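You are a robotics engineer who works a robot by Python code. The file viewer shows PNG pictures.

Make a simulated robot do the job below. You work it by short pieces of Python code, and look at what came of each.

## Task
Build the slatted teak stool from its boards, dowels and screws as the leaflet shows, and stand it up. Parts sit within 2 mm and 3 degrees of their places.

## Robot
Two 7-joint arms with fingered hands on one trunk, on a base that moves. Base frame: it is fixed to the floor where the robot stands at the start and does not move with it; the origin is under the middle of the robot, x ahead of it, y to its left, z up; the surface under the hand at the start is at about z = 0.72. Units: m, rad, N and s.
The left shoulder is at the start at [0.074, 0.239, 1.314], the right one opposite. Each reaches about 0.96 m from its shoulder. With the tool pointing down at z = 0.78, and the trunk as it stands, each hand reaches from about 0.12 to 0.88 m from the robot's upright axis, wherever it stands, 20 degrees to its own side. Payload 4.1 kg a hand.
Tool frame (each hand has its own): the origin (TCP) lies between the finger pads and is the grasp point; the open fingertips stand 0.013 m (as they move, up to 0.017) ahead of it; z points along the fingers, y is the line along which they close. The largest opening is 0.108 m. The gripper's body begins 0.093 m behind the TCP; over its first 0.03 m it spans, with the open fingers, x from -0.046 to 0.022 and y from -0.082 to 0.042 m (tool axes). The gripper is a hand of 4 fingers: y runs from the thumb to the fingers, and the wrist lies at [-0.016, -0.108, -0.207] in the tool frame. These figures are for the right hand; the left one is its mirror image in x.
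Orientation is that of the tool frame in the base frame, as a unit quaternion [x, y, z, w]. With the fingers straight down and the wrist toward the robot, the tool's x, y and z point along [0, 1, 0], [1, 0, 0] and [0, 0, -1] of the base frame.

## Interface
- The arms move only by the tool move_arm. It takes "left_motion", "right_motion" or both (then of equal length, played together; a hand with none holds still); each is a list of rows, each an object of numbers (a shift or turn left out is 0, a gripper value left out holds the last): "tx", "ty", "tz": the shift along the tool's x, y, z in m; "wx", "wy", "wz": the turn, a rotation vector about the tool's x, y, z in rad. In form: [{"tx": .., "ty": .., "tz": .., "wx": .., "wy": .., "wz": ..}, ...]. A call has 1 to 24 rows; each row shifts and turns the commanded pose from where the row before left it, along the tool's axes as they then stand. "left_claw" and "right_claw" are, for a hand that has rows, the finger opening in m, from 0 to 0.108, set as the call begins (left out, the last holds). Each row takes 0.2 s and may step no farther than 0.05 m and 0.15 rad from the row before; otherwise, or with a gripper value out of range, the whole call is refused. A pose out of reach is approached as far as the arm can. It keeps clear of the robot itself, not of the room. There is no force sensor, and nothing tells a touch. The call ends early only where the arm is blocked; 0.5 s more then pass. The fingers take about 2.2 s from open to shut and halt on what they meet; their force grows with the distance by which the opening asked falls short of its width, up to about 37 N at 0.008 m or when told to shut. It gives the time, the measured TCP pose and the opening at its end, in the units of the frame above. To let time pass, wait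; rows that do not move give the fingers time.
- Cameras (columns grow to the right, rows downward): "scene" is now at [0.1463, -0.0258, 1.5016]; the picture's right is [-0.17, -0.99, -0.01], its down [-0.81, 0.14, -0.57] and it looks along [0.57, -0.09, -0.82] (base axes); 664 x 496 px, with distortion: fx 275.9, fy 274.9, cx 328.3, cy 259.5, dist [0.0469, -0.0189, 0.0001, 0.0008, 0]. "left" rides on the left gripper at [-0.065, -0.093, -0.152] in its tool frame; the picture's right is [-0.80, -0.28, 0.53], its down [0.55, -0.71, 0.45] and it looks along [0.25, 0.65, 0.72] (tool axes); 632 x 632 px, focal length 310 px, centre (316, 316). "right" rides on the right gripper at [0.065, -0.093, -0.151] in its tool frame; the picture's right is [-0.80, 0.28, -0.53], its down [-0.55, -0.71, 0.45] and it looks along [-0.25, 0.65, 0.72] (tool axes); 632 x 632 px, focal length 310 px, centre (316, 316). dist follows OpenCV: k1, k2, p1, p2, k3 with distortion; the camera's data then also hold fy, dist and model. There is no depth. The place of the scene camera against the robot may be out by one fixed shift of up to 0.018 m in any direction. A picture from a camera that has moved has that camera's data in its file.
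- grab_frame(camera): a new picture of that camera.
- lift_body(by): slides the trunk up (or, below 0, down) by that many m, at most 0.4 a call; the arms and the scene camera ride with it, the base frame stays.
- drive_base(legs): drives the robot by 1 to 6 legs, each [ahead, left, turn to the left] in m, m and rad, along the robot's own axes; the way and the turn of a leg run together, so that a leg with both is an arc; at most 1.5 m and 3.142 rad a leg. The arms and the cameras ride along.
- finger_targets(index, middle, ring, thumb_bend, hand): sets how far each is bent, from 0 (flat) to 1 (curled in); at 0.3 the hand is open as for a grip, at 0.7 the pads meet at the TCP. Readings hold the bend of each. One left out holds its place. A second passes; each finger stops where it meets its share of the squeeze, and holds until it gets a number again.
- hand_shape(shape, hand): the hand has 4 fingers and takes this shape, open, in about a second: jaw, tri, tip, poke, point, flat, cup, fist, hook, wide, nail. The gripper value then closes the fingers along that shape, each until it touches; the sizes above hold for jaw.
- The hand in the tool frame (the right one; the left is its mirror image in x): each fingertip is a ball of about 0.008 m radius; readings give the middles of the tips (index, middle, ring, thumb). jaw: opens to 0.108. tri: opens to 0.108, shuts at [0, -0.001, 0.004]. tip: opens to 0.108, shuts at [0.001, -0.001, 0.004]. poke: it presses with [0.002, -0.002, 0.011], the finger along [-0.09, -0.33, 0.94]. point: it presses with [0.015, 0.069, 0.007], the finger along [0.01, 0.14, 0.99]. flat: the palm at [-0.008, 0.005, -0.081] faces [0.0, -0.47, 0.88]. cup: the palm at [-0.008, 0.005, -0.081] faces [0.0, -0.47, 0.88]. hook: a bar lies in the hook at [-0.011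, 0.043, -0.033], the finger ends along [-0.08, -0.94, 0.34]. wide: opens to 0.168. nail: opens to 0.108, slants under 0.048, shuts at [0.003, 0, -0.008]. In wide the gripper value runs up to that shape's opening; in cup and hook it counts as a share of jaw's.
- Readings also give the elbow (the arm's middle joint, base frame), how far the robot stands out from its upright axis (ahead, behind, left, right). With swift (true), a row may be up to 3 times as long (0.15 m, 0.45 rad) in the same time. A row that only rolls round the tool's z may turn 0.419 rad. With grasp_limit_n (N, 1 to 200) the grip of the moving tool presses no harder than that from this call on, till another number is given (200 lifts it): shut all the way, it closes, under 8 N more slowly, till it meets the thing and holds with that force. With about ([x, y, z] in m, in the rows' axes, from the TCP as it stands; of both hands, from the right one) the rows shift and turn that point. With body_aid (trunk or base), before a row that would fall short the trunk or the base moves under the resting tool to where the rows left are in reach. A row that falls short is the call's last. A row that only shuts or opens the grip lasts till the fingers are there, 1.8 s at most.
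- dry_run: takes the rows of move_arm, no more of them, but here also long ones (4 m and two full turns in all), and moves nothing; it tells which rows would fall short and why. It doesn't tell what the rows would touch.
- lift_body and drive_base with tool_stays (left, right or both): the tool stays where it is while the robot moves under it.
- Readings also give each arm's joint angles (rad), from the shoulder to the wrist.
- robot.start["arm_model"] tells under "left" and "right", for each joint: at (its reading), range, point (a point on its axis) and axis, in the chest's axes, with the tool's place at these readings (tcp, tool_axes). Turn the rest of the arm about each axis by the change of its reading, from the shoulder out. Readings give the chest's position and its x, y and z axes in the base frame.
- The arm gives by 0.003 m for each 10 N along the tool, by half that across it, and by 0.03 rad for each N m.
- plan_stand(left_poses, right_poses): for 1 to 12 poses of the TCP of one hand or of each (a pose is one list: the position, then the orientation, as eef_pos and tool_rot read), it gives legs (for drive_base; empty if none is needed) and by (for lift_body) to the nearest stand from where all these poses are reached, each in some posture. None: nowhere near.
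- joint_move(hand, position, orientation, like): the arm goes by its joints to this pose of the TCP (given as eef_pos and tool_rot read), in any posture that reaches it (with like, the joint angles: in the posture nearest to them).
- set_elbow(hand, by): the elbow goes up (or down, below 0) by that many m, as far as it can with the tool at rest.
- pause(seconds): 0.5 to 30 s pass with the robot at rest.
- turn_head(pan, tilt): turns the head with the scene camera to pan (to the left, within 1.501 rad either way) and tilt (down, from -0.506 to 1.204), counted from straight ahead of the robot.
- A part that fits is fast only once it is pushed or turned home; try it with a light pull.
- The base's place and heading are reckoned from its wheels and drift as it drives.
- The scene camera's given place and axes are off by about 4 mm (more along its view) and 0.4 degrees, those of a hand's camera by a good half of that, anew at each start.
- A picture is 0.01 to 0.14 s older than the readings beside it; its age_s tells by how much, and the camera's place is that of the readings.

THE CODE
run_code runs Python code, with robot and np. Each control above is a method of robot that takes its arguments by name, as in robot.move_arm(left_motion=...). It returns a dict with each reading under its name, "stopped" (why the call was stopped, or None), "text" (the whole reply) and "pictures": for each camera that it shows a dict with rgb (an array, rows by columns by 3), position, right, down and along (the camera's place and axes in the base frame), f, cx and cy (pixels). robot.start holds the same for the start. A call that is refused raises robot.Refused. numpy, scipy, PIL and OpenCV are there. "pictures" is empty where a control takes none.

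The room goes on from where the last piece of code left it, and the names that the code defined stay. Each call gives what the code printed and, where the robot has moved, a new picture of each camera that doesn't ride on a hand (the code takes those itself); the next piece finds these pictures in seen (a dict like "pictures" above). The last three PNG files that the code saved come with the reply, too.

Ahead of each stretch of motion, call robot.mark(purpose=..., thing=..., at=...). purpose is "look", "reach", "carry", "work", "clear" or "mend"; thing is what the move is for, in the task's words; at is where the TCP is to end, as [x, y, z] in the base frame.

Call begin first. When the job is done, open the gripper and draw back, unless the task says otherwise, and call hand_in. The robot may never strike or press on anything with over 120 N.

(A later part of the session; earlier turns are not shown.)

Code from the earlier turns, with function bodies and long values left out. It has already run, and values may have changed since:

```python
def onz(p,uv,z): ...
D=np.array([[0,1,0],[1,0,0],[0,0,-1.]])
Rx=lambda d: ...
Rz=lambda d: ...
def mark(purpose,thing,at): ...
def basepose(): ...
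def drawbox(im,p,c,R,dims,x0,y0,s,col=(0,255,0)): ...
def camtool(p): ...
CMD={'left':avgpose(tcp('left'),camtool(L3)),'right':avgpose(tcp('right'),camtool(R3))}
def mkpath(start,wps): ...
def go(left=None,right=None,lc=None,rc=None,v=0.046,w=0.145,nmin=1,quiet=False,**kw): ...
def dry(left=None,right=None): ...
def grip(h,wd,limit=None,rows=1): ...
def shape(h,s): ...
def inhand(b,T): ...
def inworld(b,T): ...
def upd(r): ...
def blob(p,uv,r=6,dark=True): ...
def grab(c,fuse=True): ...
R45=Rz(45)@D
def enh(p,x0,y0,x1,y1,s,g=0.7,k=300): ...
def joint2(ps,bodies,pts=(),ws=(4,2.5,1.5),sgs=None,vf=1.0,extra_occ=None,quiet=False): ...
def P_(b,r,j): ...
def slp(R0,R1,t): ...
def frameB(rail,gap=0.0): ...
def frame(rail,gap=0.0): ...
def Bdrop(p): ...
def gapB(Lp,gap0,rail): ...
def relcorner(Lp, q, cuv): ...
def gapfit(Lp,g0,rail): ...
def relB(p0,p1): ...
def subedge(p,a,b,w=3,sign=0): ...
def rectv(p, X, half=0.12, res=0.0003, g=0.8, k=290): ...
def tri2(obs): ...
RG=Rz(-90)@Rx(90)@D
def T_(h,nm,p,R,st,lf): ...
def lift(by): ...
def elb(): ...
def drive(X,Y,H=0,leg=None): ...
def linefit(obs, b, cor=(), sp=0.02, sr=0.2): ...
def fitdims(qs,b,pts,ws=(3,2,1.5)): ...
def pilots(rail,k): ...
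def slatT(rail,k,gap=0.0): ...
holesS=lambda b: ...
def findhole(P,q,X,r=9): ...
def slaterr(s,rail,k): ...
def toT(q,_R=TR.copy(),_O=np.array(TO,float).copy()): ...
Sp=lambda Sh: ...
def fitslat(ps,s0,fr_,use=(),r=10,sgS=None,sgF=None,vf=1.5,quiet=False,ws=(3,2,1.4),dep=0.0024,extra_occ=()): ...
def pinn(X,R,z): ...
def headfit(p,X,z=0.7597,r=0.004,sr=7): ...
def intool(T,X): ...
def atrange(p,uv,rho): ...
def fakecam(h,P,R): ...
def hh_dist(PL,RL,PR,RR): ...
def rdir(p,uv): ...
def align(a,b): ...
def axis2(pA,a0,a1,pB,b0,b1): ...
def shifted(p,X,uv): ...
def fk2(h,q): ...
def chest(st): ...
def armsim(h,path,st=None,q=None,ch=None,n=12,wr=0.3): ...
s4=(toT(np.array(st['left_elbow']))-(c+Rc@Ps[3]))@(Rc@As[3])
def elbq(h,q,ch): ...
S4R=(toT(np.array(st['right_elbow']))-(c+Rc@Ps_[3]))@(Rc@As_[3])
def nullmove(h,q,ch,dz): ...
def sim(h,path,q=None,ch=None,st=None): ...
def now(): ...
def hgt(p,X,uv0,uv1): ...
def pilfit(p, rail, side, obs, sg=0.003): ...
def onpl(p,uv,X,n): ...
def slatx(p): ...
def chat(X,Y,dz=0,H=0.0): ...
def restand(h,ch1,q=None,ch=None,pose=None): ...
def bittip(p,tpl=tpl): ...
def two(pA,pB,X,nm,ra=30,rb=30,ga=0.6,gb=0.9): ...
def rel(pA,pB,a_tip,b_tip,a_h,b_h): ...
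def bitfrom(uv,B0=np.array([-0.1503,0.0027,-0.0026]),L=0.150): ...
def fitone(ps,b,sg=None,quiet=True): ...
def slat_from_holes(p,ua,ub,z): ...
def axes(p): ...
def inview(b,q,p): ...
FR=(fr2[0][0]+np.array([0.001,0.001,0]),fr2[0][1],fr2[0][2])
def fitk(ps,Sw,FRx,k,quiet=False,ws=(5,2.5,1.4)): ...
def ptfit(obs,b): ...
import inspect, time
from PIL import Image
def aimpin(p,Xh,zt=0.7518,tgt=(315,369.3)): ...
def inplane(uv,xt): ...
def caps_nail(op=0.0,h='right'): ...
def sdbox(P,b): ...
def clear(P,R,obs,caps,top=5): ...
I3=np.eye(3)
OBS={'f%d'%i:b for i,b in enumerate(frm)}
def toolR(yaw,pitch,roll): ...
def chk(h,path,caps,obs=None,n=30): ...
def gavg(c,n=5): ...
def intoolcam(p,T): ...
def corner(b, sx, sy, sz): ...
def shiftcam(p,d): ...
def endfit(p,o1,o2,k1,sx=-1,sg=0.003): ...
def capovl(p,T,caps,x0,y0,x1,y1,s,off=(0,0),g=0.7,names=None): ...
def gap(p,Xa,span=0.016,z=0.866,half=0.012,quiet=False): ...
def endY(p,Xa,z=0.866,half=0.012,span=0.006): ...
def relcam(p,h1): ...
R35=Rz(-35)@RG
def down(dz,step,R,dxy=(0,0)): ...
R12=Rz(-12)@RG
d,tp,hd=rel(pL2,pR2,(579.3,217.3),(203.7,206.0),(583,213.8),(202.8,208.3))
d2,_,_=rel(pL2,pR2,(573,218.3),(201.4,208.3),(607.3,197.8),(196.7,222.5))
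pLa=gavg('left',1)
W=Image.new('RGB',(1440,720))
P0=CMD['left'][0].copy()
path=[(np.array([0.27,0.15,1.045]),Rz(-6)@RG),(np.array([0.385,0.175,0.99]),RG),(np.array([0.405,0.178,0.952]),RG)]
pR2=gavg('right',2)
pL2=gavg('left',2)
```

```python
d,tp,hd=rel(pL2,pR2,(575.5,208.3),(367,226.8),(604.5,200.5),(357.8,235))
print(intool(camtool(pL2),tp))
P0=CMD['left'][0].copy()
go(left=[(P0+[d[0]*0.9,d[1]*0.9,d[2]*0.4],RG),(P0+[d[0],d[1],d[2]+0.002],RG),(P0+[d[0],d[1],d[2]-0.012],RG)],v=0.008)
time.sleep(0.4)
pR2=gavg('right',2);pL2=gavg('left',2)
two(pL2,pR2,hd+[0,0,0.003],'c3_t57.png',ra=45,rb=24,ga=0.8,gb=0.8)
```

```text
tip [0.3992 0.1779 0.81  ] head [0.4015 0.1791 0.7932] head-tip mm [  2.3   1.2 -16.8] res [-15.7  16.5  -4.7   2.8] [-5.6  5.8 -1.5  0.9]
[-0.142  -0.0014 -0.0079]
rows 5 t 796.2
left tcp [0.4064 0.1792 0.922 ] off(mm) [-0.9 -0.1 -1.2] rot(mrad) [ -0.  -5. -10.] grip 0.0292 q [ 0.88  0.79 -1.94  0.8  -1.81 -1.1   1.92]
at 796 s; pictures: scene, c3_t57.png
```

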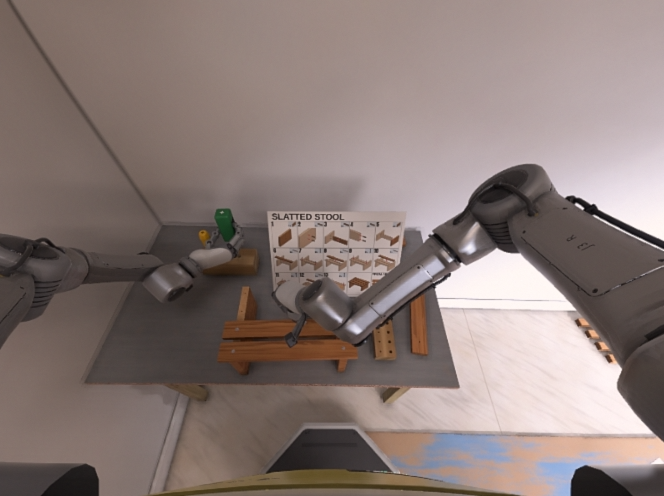

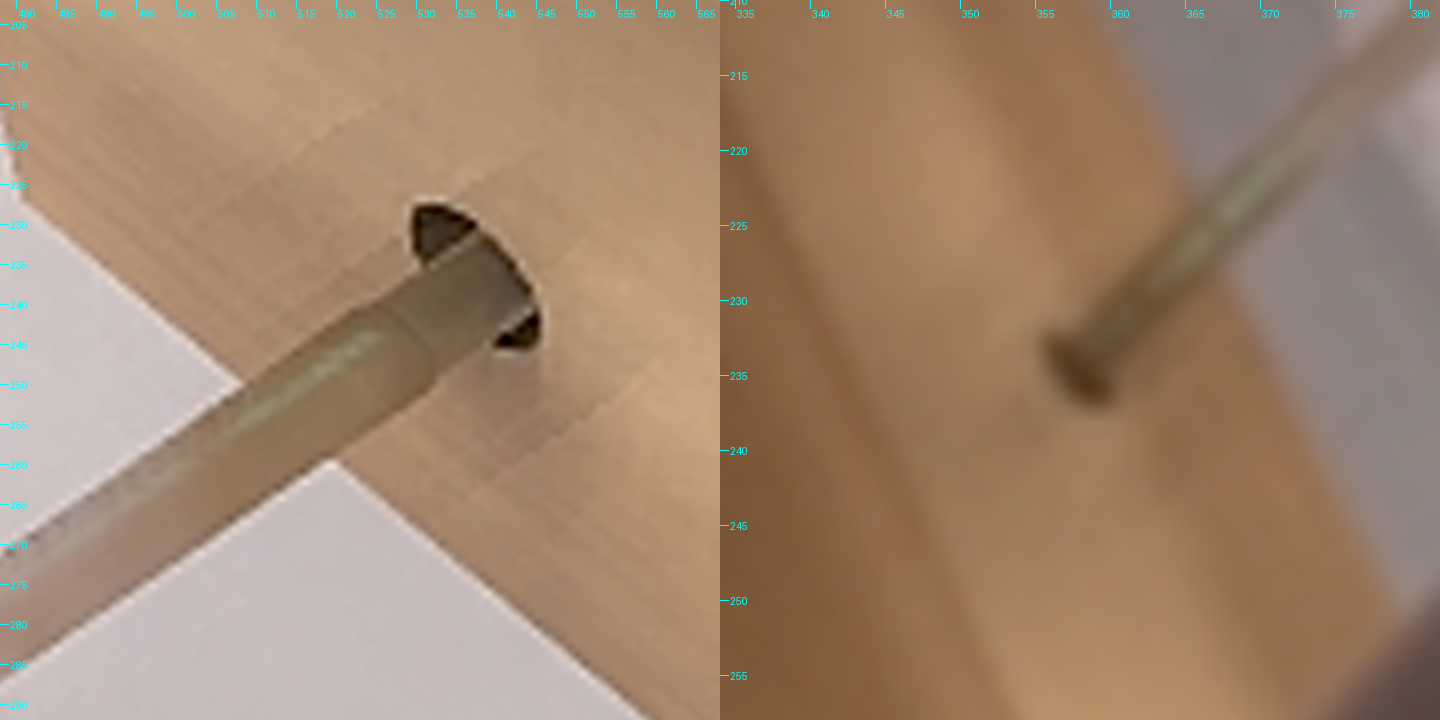

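```python
P0=CMD['left'][0].copy()
go(left=[(np.array([P0[0]-0.0015,P0[1],0.8755]),RG)],v=0.012)
mark('clear','cordless screwdriver',[0.33,0.18,0.89])
grip('left',0.075)
time.sleep(0.2)
pL2=gavg('left',1); pS=grab('scene')
Image.fromarray(pL2['rgb']).save('c3_l58.png')
enh(pS,395,230,445,370,7).save('c3_s58.png')
st=now(); print(st['chest position'], basepose())
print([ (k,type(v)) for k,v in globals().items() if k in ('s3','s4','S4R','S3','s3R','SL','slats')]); print(s4,S4R)
```

```text
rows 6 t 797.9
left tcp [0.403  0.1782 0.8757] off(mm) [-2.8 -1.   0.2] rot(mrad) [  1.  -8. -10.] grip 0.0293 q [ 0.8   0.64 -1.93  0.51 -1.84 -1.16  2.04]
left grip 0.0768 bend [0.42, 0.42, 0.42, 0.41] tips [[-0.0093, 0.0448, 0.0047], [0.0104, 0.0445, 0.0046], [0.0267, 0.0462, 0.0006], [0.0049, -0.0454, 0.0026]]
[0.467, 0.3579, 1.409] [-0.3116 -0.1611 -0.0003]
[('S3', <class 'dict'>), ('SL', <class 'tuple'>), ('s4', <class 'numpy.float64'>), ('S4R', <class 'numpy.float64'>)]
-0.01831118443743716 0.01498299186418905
at 800 s; pictures: scene, c3_l58.png, c3_s58.png
```

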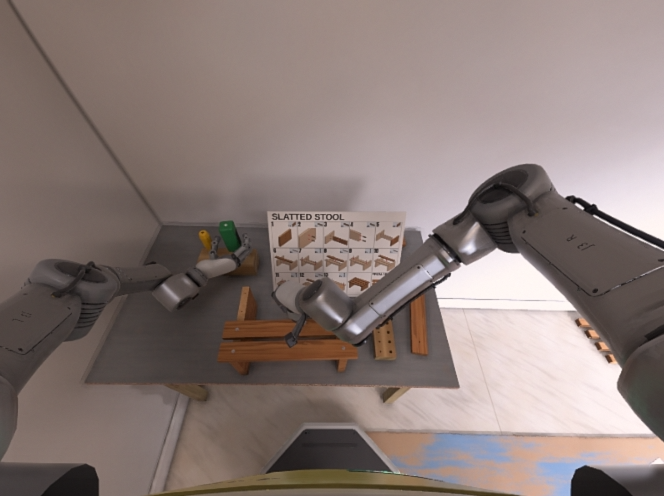

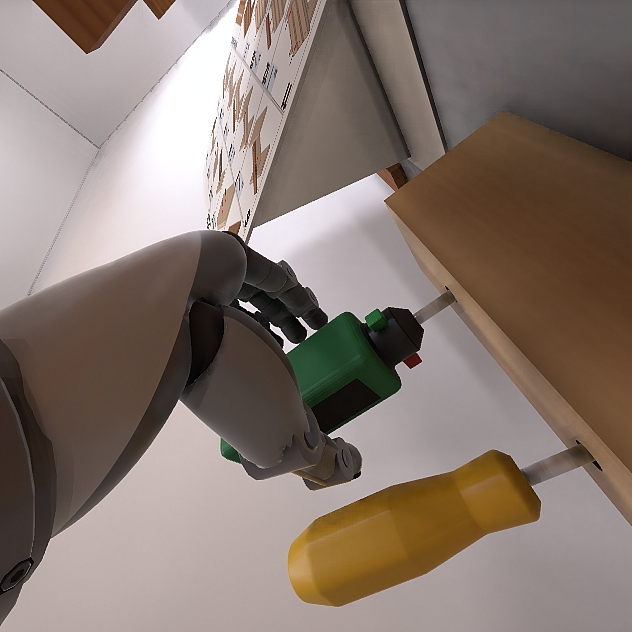

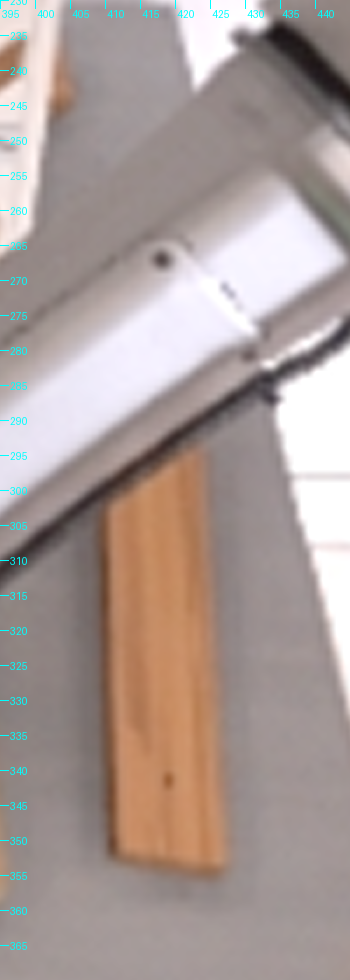

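```python
q=fakecam('right',np.array([0.1593,-0.3202,0.9156]),R45)
s3=slat_from_holes(q,np.array([314/1.5,840/1.5]),np.array([624/1.5,708/1.5]),0.736); print(s3)
```

```text
hole dist 0.2815343122081547
(array([ 0.2625, -0.4382,  0.728 ]), array([[ 0.9881,  0.1539,  0.    ],
       [-0.1539,  0.9881,  0.    ],
       [ 0.    , -0.    ,  1.    ]]), array([0.35 , 0.046, 0.016]))
at 800 s; pictures: none, as the robot has not moved
```

```python
def caps_jaw(op,h='right'):
    o=op/2+0.008; C=[]
    for x in (0.009,-0.01,-0.028):
        C+=[('f1',(x,o,0.003),(x+0.003,o+0.012,-0.035),0.009),('f2',(x+0.003,o+0.012,-0.035),(x,0.035,-0.08),0.010)]
    C+=[('th1',(0,-o,0.003),(0.003,-o-0.008,-0.035),0.010),('th2',(0.003,-o-0.008,-0.035),(0.003,-0.045,-0.075),0.014),('then',(0.003,-0.04,-0.075),(0,-0.06,-0.12),0.022),
       ('palm',(-0.03,0.025,-0.09),(-0.025,-0.06,-0.13),0.02),('wr',(-0.012,-0.06,-0.13),(-0.016,-0.108,-0.207),0.036),('wr2',(-0.016,-0.108,-0.207),(-0.016,-0.125,-0.235),0.05),('cam',(0.065,-0.093,-0.151),(0.068,-0.102,-0.163),0.015)]
    m=np.array([-1 if h=='left' else 1,1,1])
    return [(n,np.array(a)*m,np.array(b)*m,r) for n,a,b,r in C]
def caps_slat(xc,zc=0.005):
    return [('slat',np.array([xc-0.168,y,zc]),np.array([xc+0.168,y,zc]),0.009) for y in(-0.016,0,0.016)]
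OBS['s2']=slatT(FR,1,0)
OBS['table']=(np.array([0.285,0.01,0.70]),I3,[0.57,1.05,0.04])
OBS['drv']=(np.array([0.403,0.179,0.87]),I3,[0.04,0.04,0.17]); OBS['yel']=(np.array([0.405,0.263,0.85]),I3,[0.035,0.035,0.13]); OBS['blk']=(np.array([0.403,0.22,0.754]),I3,[0.06,0.19,0.068])
OBS['wall']=(np.array([0.65,0,1.0]),I3,[0.1,3,2])
c3=np.array([0.261,-0.4375,0.728]); d3=s3[1][:,0]; R81=Rz(81.15)@D
Pg=c3+0.018*d3; Pg[2]=0.7345
pathR=[(np.array([0.17,-0.22,0.93]),Rz(55)@D),(np.array([0.26,-0.425,0.86]),Rz(78)@D),(Pg+[0,0,0.035],R81)]
chk('right',pathR,caps_jaw(0.07)); print(clear(Pg,R81,{k:v for k,v in OBS.items() if k!='table'},caps_jaw(0.066)))
C=np.array([0.14,-0.06,1.09]); RRh=Rz(35)@Rx(90)@D; RLh=Rz(-55)@RG
PRh=C-[0,0,0.018]-0.0065*RRh[:,2]
path2=[(Pg+[-0.003,0,0.04],R81),(np.array([0.24,-0.42,0.90]),slp(R81,RRh,0.12)),(np.array([0.19,-0.30,1.04]),slp(R81,RRh,0.55)),(np.array([0.155,-0.14,1.075]),slp(R81,RRh,0.9)),(PRh,RRh)]
qq=sim('right',pathR+[(Pg,R81)]+path2,st=now())
def chk0(start,path,caps,obs=None,n=40):
    f=mkpath(start,path); res=[]
    for u_,(P,R) in zip(np.linspace(0,1,n),f(np.linspace(0,1,n))): res.append((clear(P,R,obs or OBS,caps,1)[0],round(float(u_),2)))
    print(sorted(res)[:5])
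chk0((Pg+[0,0,0.03],R81),path2,caps_jaw(0.046)+caps_slat(0.018))
PLh=C+[0,0,0.018]-0.003*RLh[:,2]
pathL=[(np.array([0.33,0.18,0.89]),RG),(np.array([0.24,0.16,1.0]),Rz(-20)@RG),(PLh-0.075*RLh[:,2],RLh)]
lay=[(np.array([0.16,-0.03,1.05]),slp(RLh,D,0.5)),(np.array([0.185,-0.009,0.92]),D),(np.array([0.181,-0.009,0.864]),D)]
sim('left',pathL+[(PLh,RLh)]+lay+[(np.array([0.181,-0.009,0.92]),D),(np.array([0.298,0.217,0.965]),Rz(-20)@RG)],st=now())
dry(right=pathR+[(Pg,R81)])
```

```text
[((17.8, 'f2', 'leaf'), np.float64(1.0)), ((24.7, 'f1', 'leaf'), np.float64(0.97)), ((28.0, 'th1', 's2'), np.float64(0.0)), ((30.1, 'f1', 'leaf'), np.float64(0.93)), ((33.1, 'th1', 's2'), np.float64(0.03)), ((37.1, 'f1', 'leaf'), np.float64(0.9))]
[(13.7, 'f2', 'leaf'), (14.4, 'f2', 'leaf'), (14.7, 'f1', 'leaf'), (15.4, 'f1', 'leaf'), (20.3, 'f1', 'leaf')]
  [ 0.17 -0.22  0.93] [ 1.21  0.87 -2.11  1.93 -0.2  -0.42  1.66] elb [ 0.09  -0.559  1.366] wr [ 0.12 -0.32  1.14] mg 0.46 j3
  [ 0.26  -0.425  0.86 ] [ 0.9   0.95 -1.79  1.15 -0.3   0.59  1.16] elb [ 0.029 -0.611  1.302] wr [ 0.25 -0.53  1.07] mg 0.78 j3
  [ 0.279 -0.44   0.77 ] [ 0.78  0.64 -1.79  0.56 -0.17  0.86  0.94] elb [ 0.035 -0.53   1.205] wr [ 0.28 -0.55  0.98] mg 0.52 j4
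  [ 0.279 -0.44   0.734] [ 0.83  0.43 -2.71  0.32  0.87  1.    0.71] elb [ 0.036 -0.465  1.166] wr [ 0.28 -0.55  0.94] mg -0.15 j3
  [ 0.276 -0.44   0.775] [ 0.91  0.68 -2.17  0.74  0.28  0.76  0.76] elb [ 0.057 -0.532  1.238] wr [ 0.28 -0.55  0.98] mg 0.40 j3
  [ 0.24 -0.42  0.9 ] [ 1.15  0.96 -2.2   1.26  0.2   0.7   0.98] elb [ 0.063 -0.594  1.36 ] wr [ 0.26 -0.55  1.09] mg 0.37 j3
  [ 0.19 -0.3   1.04] [ 1.28  1.   -2.22  1.53  0.42  0.92  1.48] elb [ 0.071 -0.593  1.409] wr [ 0.26 -0.5   1.14] mg 0.35 j3
  [ 0.155 -0.14   1.075] [ 1.13  0.85 -2.    1.75  0.8   0.79  1.61] elb [ 0.083 -0.561  1.339] wr [ 0.2  -0.37  1.08] mg 0.57 j3
  [ 0.144 -0.065  1.072] [ 1.03  0.72 -1.87  1.77  0.97  0.69  1.56] elb [ 0.085 -0.53   1.289] wr [ 0.17 -0.3   1.06] mg 0.69 j3
[((27.2, 'f2', 'leaf'), 0.0), ((34.5, 'f2', 'leaf'), 0.03), ((40.4, 'f1', 'leaf'), 0.05), ((46.2, 'f1', 'leaf'), 0.08), ((46.9, 'slat', 's2'), 1.0)]
  [0.33 0.18 0.89] [ 0.79  0.84 -1.92  0.95 -1.78 -1.13  1.76] elb [0.017 0.343 1.217] wr [0.12 0.29 0.91] mg 0.64 j3
  [0.24 0.16 1.  ] [ 1.02  1.13 -2.09  1.42 -2.06 -1.16  1.77] elb [0.011 0.408 1.334] wr [0.08 0.33 1.02] mg 0.47 j3
  [0.095 0.004 1.108] [ 1.38  1.13 -2.26  1.91 -2.4  -1.01  1.83] elb [0.05  0.382 1.427] wr [0.07 0.24 1.12] mg 0.31 j3
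  [ 0.138 -0.058  1.108] [ 1.39  0.99 -2.17  1.83 -2.31 -0.94  1.86] elb [0.084 0.341 1.415] wr [0.11 0.17 1.12] mg 0.40 j3
  [ 0.16 -0.03  1.05] [ 0.88  1.02 -1.91  2.12 -1.14 -1.02  1.54] elb [0.013 0.387 1.28 ] wr [-0.02  0.1   1.12] mg 0.40 j4
  [ 0.185 -0.009  0.92 ] [ 0.75  0.78 -1.58  2.07  0.09 -1.37  1.74] elb [0.022 0.328 1.207] wr [0.08 0.01 1.13] mg 0.44 j4
  [ 0.181 -0.009  0.864] [ 0.69  0.73 -1.61  1.92  0.01 -1.28  1.77] elb [0.009 0.317 1.181] wr [0.07 0.01 1.07] mg 0.59 j4
  [ 0.181 -0.009  0.92 ] [ 0.75  0.78 -1.58  2.08  0.08 -1.38  1.74] elb [0.021 0.329 1.206] wr [0.07 0.01 1.13] mg 0.43 j4
  [0.298 0.217 0.965] [ 0.94  1.02 -2.02  1.03 -2.15 -1.29  2.03] elb [0.022 0.386 1.295] wr [0.14 0.39 0.98] mg 0.54 j3
16 every row is in reach
right fingertips at the last pose, as now bent (base frame): [[0.525, -0.297, 0.743], [0.509, -0.315, 0.786], [0.512, -0.333, 0.795], [0.492, -0.313, 0.744]]
at 800 s; pictures: scene
```

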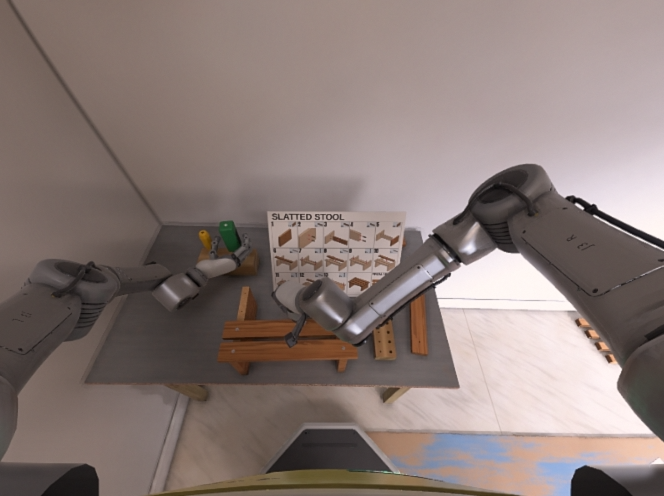

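```python
c_,Rc_=chest(now()); chl=(c_-[0,0,0.04],Rc_)
qq=sim('right',pathR+[(Pg,R81)]+path2,st=now(),ch=chl)
sim('left',pathL+[(PLh,RLh)]+lay+[(np.array([0.181,-0.009,0.92]),D),(np.array([0.298,0.217,0.965]),Rz(-20)@RG),(np.array([0.403,0.179,0.878]),RG),(np.array([0.18,-0.17,1.05]),R35),(np.array([0.168,0.11,1.047]),R12)],st=now(),ch=chl)
```

```text
  [ 0.17 -0.22  0.93] [ 1.3   0.91 -2.13  2.03 -0.13 -0.44  1.64] elb [ 0.092 -0.564  1.362] wr [ 0.12 -0.32  1.14] mg 0.43 j3
  [ 0.26  -0.425  0.86 ] [ 1.01  1.03 -1.89  1.28 -0.24  0.55  1.16] elb [ 0.034 -0.622  1.304] wr [ 0.25 -0.53  1.07] mg 0.68 j3
  [ 0.279 -0.44   0.77 ] [ 0.87  0.78 -1.86  0.82 -0.13  0.75  0.97] elb [ 0.043 -0.566  1.214] wr [ 0.28 -0.55  0.98] mg 0.70 j3
  [ 0.279 -0.44   0.734] [ 0.81  0.67 -1.87  0.62 -0.08  0.83  0.91] elb [ 0.04  -0.536  1.176] wr [ 0.28 -0.55  0.94] mg 0.58 j4
  [ 0.276 -0.44   0.775] [ 0.87  0.8  -1.86  0.86 -0.14  0.73  0.98] elb [ 0.042 -0.573  1.22 ] wr [ 0.28 -0.55  0.98] mg 0.71 j3
  [ 0.24 -0.42  0.9 ] [ 1.06  1.06 -1.91  1.29 -0.19  0.74  1.27] elb [ 0.034 -0.627  1.324] wr [ 0.26 -0.55  1.09] mg 0.66 j3
  [ 0.19 -0.3   1.04] [ 1.15  1.11 -1.9   1.55  0.1   0.89  1.77] elb [ 0.036 -0.631  1.359] wr [ 0.26 -0.5   1.14] mg 0.67 j3
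  [ 0.155 -0.14   1.075] [ 0.96  0.93 -1.7   1.8   0.47  0.64  1.9 ] elb [ 0.045 -0.601  1.276] wr [ 0.2  -0.37  1.08] mg 0.72 j4
  [ 0.144 -0.065  1.072] [ 0.85  0.78 -1.57  1.82  0.6   0.49  1.86] elb [ 0.044 -0.567  1.215] wr [ 0.17 -0.3   1.06] mg 0.69 j4
  [0.33 0.18 0.89] [ 0.84  0.93 -1.92  1.12 -1.76 -1.09  1.69] elb [0.018 0.368 1.212] wr [0.12 0.29 0.91] mg 0.64 j3
  [0.24 0.16 1.  ] [ 1.08  1.22 -2.09  1.54 -2.07 -1.11  1.78] elb [0.001 0.423 1.328] wr [0.08 0.33 1.02] mg 0.48 j3
  [0.095 0.004 1.108] [ 1.46  1.21 -2.24  2.   -2.43 -0.96  1.9 ] elb [0.032 0.396 1.419] wr [0.07 0.24 1.12] mg 0.33 j3
  [ 0.138 -0.058  1.108] [ 1.45  1.06 -2.14  1.92 -2.32 -0.89  1.92] elb [0.072 0.356 1.405] wr [0.11 0.17 1.12] mg 0.43 j3
  [ 0.16 -0.03  1.05] [ 0.93  1.06 -1.9   2.22 -1.07 -1.02  1.48] elb [0.014 0.396 1.263] wr [-0.02  0.1   1.12] mg 0.29 j4
  [ 0.185 -0.009  0.92 ] [ 0.81  0.81 -1.56  2.17  0.16 -1.44  1.74] elb [0.033 0.334 1.189] wr [0.08 0.01 1.13] mg 0.34 j4
  [ 0.181 -0.009  0.864] [ 0.74  0.77 -1.6   2.04  0.06 -1.35  1.76] elb [0.02  0.326 1.162] wr [0.07 0.01 1.07] mg 0.48 j4
  [ 0.181 -0.009  0.92 ] [ 0.81  0.81 -1.56  2.18  0.15 -1.45  1.74] elb [0.032 0.335 1.188] wr [0.07 0.01 1.13] mg 0.34 j4
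  [0.298 0.217 0.965] [ 1.    1.13 -1.98  1.17 -2.19 -1.21  2.04] elb [0.012 0.407 1.29 ] wr [0.14 0.39 0.98] mg 0.58 j3
  [0.403 0.179 0.878] [ 0.84  0.79 -1.81  0.8  -1.91 -1.02  1.93] elb [0.039 0.325 1.186] wr [0.2  0.29 0.89] mg 0.76 j3
  [ 0.18 -0.17  1.05] [ 1.05  0.81 -1.78  1.83 -1.78 -0.59  1.29] elb [0.081 0.313 1.253] wr [0.07 0.04 1.07] mg 0.69 j4
  [0.168 0.11  1.047] [ 0.88  1.37 -1.86  1.96 -1.88 -0.9   1.37] elb [-0.061  0.461  1.324] wr [-0.01  0.26  1.06] mg 0.56 j4
at 800 s; pictures: none, as the robot has not moved
```

```python
mark('reach','slat',Pg)
shape('right','jaw')
pR_=[(np.array([0.17,-0.22,0.94]),Rz(55)@D),(np.array([0.26,-0.425,0.89]),Rz(78)@D),(Pg+[0,0,0.075],R81)]
pL_=[(np.array([0.335,0.18,0.885]),RG),(np.array([0.25,0.16,1.02]),Rz(-20)@RG),(PLh-0.085*RLh[:,2]+[0,0,0.04],RLh)]
chk('left',pL_,caps_jaw(0.075,'left'))
go(right=pR_,left=pL_,rc=0.066)
lift(-0.04)
time.sleep(0.4)
pR2=gavg('right',2); pS=grab('scene'); elb()
Image.fromarray(pR2['rgb']).resize((1264,1264),Image.LANCZOS).save('c3_r60.png')
```

```text
right jaw 0.1021 [[0.0069, 0.0564, 0.005], [-0.0103, 0.0557, 0.0044], [-0.0276, 0.0563, 0.0009], [-0.0066, -0.0597, 0.0012]]
[((5.9, 'th1', 'yel'), np.float64(0.0)), ((9.4, 'th1', 'yel'), np.float64(0.03)), ((15.4, 'th1', 'yel'), np.float64(0.07)), ((23.8, 'f2', 'f1'), np.float64(0.14)), ((24.2, 'f2', 'f1'), np.float64(0.17)), ((27.7, 'th1', 'yel'), np.float64(0.1))]
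rows 15 t 805.5
left tcp [0.0854 0.0129 1.1459] off(mm) [-4.2  0.8 -2.1] rot(mrad) [ 7.  0. -1.] grip 0.0768 q [ 1.46  1.25 -2.29  2.03 -2.46 -0.99  1.87]
right tcp [ 0.2781 -0.4423  0.8109] off(mm) [-0.6 -2.   1.4] rot(mrad) [ 1. -2. -2.] grip 0.0662 q [ 0.88  0.82 -1.87  0.92 -0.15  0.68  0.98]
chest 1.4067 1.3694 None
left tcp [0.0845 0.0122 1.1062] off(mm) [-5.   0.2 -1.8] rot(mrad) [ 7.  0. -1.] grip 0.0768 q [ 1.45  1.24 -2.29  2.02 -2.46 -1.    1.86]
right tcp [ 0.2767 -0.4424  0.7717] off(mm) [-2.1 -2.1  2.2] rot(mrad) [ 1. -2. -4.] grip 0.0662 q [ 0.88  0.82 -1.87  0.92 -0.14  0.68  0.97]
elbows [0.019 0.376 1.426] [ 0.035 -0.62   1.206]
at 807 s; pictures: scene, c3_r60.png
```

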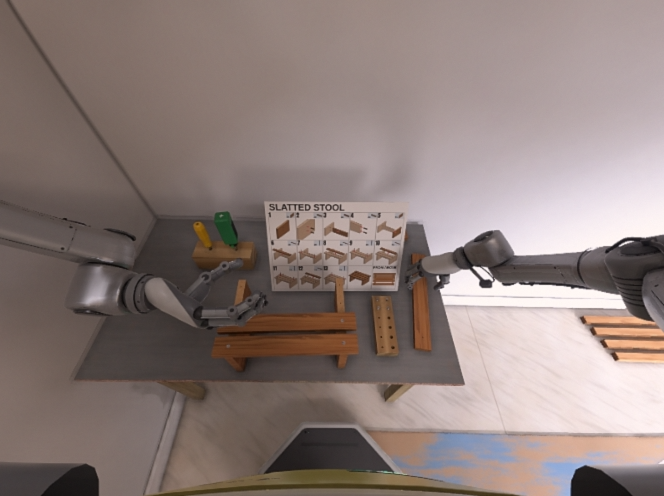

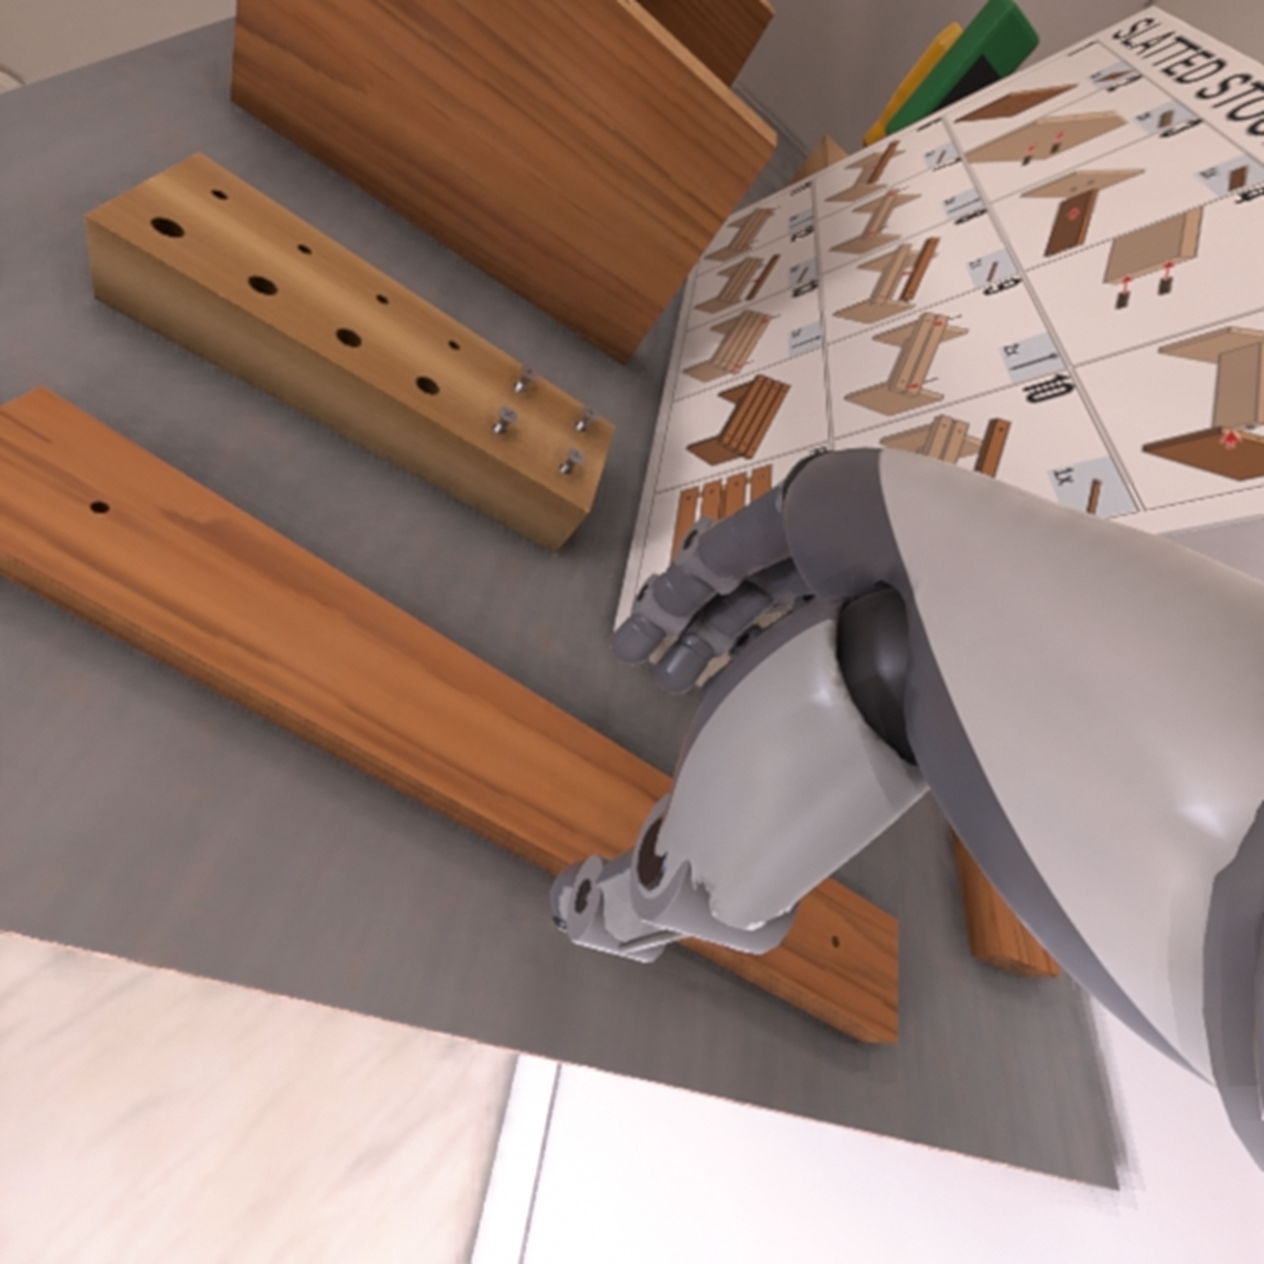

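```python
ua=blob(pR2,(50,253.5),r=8)[0]; ub=blob(pR2,(418,470.5),r=5)[0]
s3=slat_from_holes(pR2,ua,ub,0.736); print(ua,ub,s3[0],np.degrees(np.arctan2(s3[1][1,0],s3[1][0,0])))
print(inhand(s3,camtool(pR2)))
for uv in [(262,188),(294,208),(254,208),(286.5,229)]: print(headfit(pR2,onz(pR2,np.array(uv,float),0.7597),sr=3)[0])
# back slat
for uv in [(487,477),(529,487),(477,420)]: print(onz(pR2,np.array(uv,float),0.736))
```

```text
hole dist 0.28436187606606855
[ 49.3377 253.2245] [417.2517 470.3952] [ 0.2614 -0.4374  0.728 ] -8.80889554508402
(array([0.0162, 0.0019, 0.0433]), array([[-1.    ,  0.0045, -0.0038],
       [ 0.0045,  1.    ,  0.0012],
       [ 0.0038,  0.0012, -1.    ]]), array([0.35 , 0.046, 0.016]))
[ 0.2041 -0.2958  0.7597]
[ 0.2346 -0.2951  0.7597]
[ 0.2056 -0.3171  0.7597]
[ 0.2365 -0.3171  0.7597]
[ 0.4921 -0.4432  0.736 ]
[ 0.5601 -0.4367  0.736 ]
[ 0.4908 -0.3905  0.736 ]
at 807 s; pictures: none, as the robot has not moved
```

```python
Pg2=Pg+[0.0015,0.0005,0]
go(right=[(Pg2,R81)],v=0.012)
r=grip('right',0.025,limit=200)
r=upd(robot.pause(seconds=0.6)); print(r['right_grip_width'],r['right_fingertips'])
mark('carry','slat',PRh)
go(right=[(Pg2+[-0.002,0,0.04],R81)],v=0.012)
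time.sleep(0.3)
pR2=gavg('right',2); print(now()['right_grip_width'],now()['right_fingertips'])
Image.fromarray(pR2['rgb']).resize((1264,1264),Image.LANCZOS).save('c3_r61.png')
```

```text
rows 3 t 808.3
right tcp [ 0.2786 -0.4417  0.7345] off(mm) [-1.7 -1.9  0. ] rot(mrad) [ 1. -2. -2.] grip 0.0662 q [ 0.82  0.7  -1.87  0.72 -0.09  0.76  0.92]
right grip 0.0353 bend [0.56, 0.56, 0.56, 0.55] tips [[0.0078, 0.0271, 0.0037], [-0.0086, 0.0271, 0.004], [-0.0275, 0.0275, 0.0001], [-0.0022, -0.0289, 0.0026]]
0.0348 [[0.0078, 0.0271, 0.0037], [-0.0095, 0.0271, 0.0039], [-0.0275, 0.0275, 0.0001], [-0.0015, -0.0278, 0.003]]
rows 5 t 811.9
right tcp [ 0.2777 -0.4428  0.7755] off(mm) [-0.6 -3.   1. ] rot(mrad) [-1. -3. -2.] grip 0.0344 q [ 0.88  0.83 -1.86  0.93 -0.16  0.68  0.98]
0.0344 [[0.0078, 0.0271, 0.0037], [-0.0095, 0.0271, 0.0039], [-0.0275, 0.0275, 0.0001], [-0.002, -0.0286, 0.0036]]
at 812 s; pictures: scene, c3_r61.png
```

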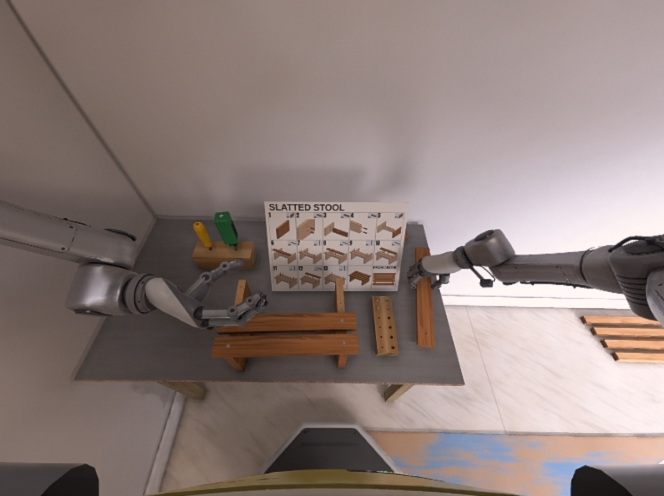

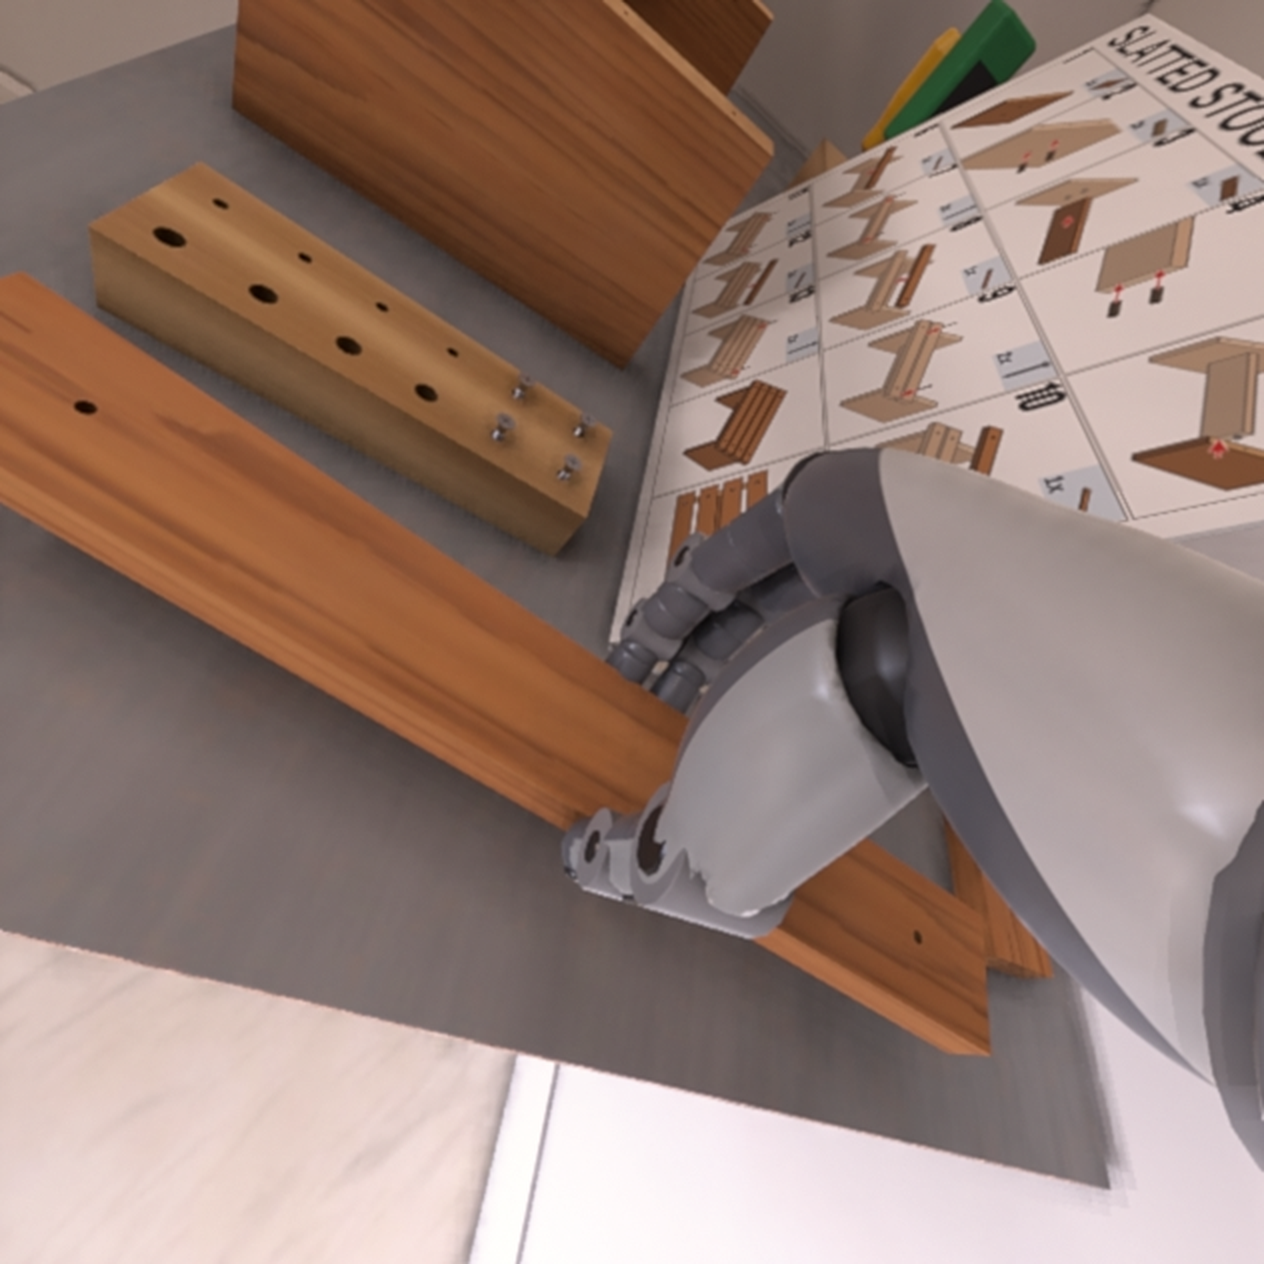

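```python
def showslat(p,b,nm,s=2):
    im=Image.fromarray(np.clip((p['rgb']/255.)**0.8*290,0,255).astype(np.uint8)).resize((p['rgb'].shape[1]*s,p['rgb'].shape[0]*s),Image.LANCZOS)
    for bb in (b if isinstance(b,list) else [b]): drawbox(im,p,*bb,0,0,s)
    im.save(nm)
b0=(s3[0]+[-0.002,0,0.04],s3[1],s3[2])
ua=blob(pR2,(43,203.3),r=8)[0]; ub=blob(pR2,(458.7,468.3),r=5)[0]
b=ptfit([(pR2,(-0.1396,0,0.008),ua),(pR2,(0.1396,0,0.008),ub),(pR2,(-0.175,0.023,0.008),(10.5,135.5)),(pR2,(0.175,-0.023,0.008),(495,526.7)),(pR2,(0.175,-0.023,-0.008),(474,526))],b0)
bod,vs=joint2([pR2],[[b]],pts=[(0,0,b[0]+b[1]@np.array([-0.1396,0,0.008]),ua,0.3),(0,0,b[0]+b[1]@np.array([0.1396,0,0.008]),ub,0.3)],ws=(3,1.5))
b=bod[0][0]; ShR=inhand(b,camtool(pR2)); print(ShR)
showslat(vs[0],b,'c3_r62.png')
```

```text
ptfit res [ 0.2  0.4 -0.4 -0.7 -0.1 -0.3  0.5  0.5 -0.3  0.1]
body 0 shift [-6.7  0.9 -4.6] turn [-2.81 -3.74 -2.69]
[(0, 0, 68, 0.83)] [[1.4, -1.6], [0.6, -1.9]]
(array([0.0257, 0.    , 0.0081]), array([[-0.995 , -0.0593,  0.0798],
       [-0.0565,  0.9977,  0.0362],
       [-0.0818,  0.0315, -0.9962]]), array([0.35 , 0.046, 0.016]))
at 812 s; pictures: c3_r62.png
```

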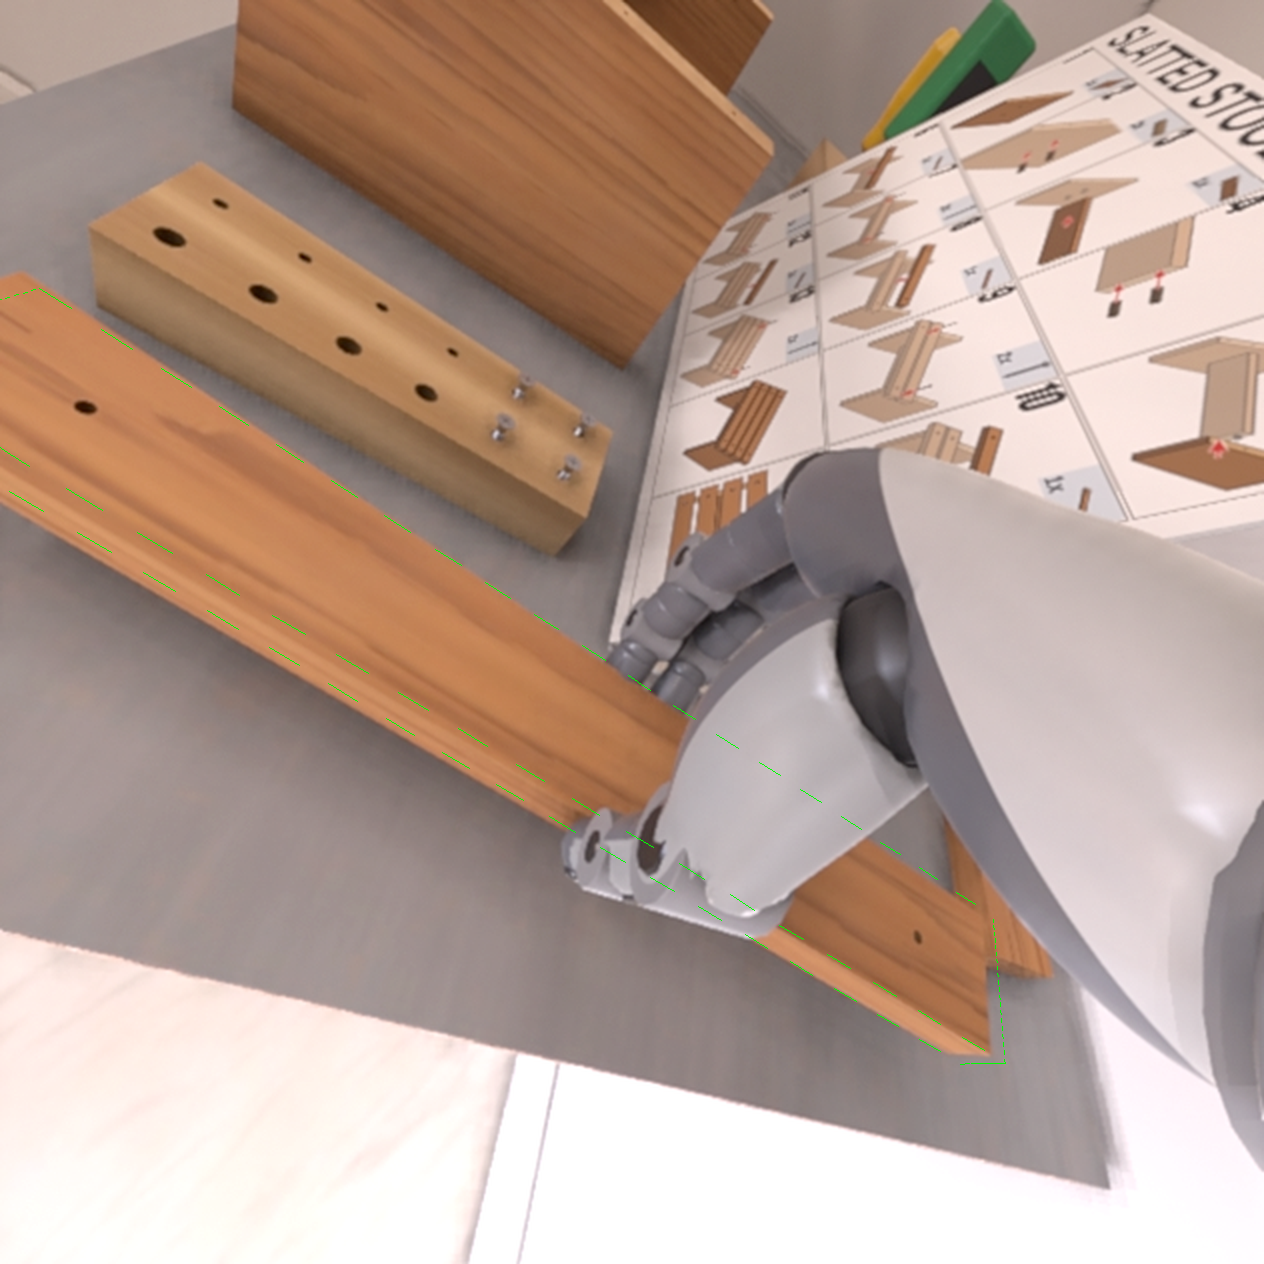

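```python
obsR=[((-0.1396,0,0.008),ua),((0.1396,0,0.008),ub),((-0.175,0.023,0.008),(10.5,135.5)),((0.175,-0.023,0.008),(495,526.7)),((0.175,-0.023,-0.008),(474,526))]
b=ptfit([(pR2,l,u) for l,u in obsR],b0); ShR=inhand(b,camtool(pR2)); print(ShR)
path2b=path2[1:]
print('left clear',min(hh_dist(*CMD['left'],P,R) for P,R in mkpath(CMD['right'],path2b)(np.linspace(0,1,20))))
go(right=path2b,v=0.04,w=0.12)
time.sleep(0.5)
pR2=gavg('right',2);pL2=gavg('left',2);pS=grab('scene'); print(now()['right_grip_width'])
bw=inworld(ShR,camtool(pR2)); print(bw)
showslat(pL2,bw,'c3_l63.png'); showslat(pR2,bw,'c3_r63.png')
```

```text
ptfit res [ 0.2  0.4 -0.4 -0.7 -0.1 -0.3  0.5  0.5 -0.3  0.1]
(array([0.019 , 0.0002, 0.0036]), array([[-0.9999, -0.0116,  0.0084],
       [-0.0116,  0.9999, -0.0042],
       [-0.0084, -0.0042, -1.    ]]), array([0.35 , 0.046, 0.016]))
left clear 0.09370298821275663
rows 20 t 816.5
right tcp [ 0.1448 -0.0681  1.071 ] off(mm) [ 1.1 -2.8 -1. ] rot(mrad) [ 1.  0. -1.] grip 0.0329 q [ 0.83  0.77 -1.56  1.84  0.59  0.46  1.84]
0.0329
(array([ 0.1423, -0.0647,  1.0901]), array([[-0.006 ,  0.8225,  0.5687],
       [-0.0125,  0.5686, -0.8225],
       [-0.9999, -0.0121,  0.0069]]), array([0.35 , 0.046, 0.016]))
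at 817 s; pictures: scene, c3_l63.png, c3_r63.png
```

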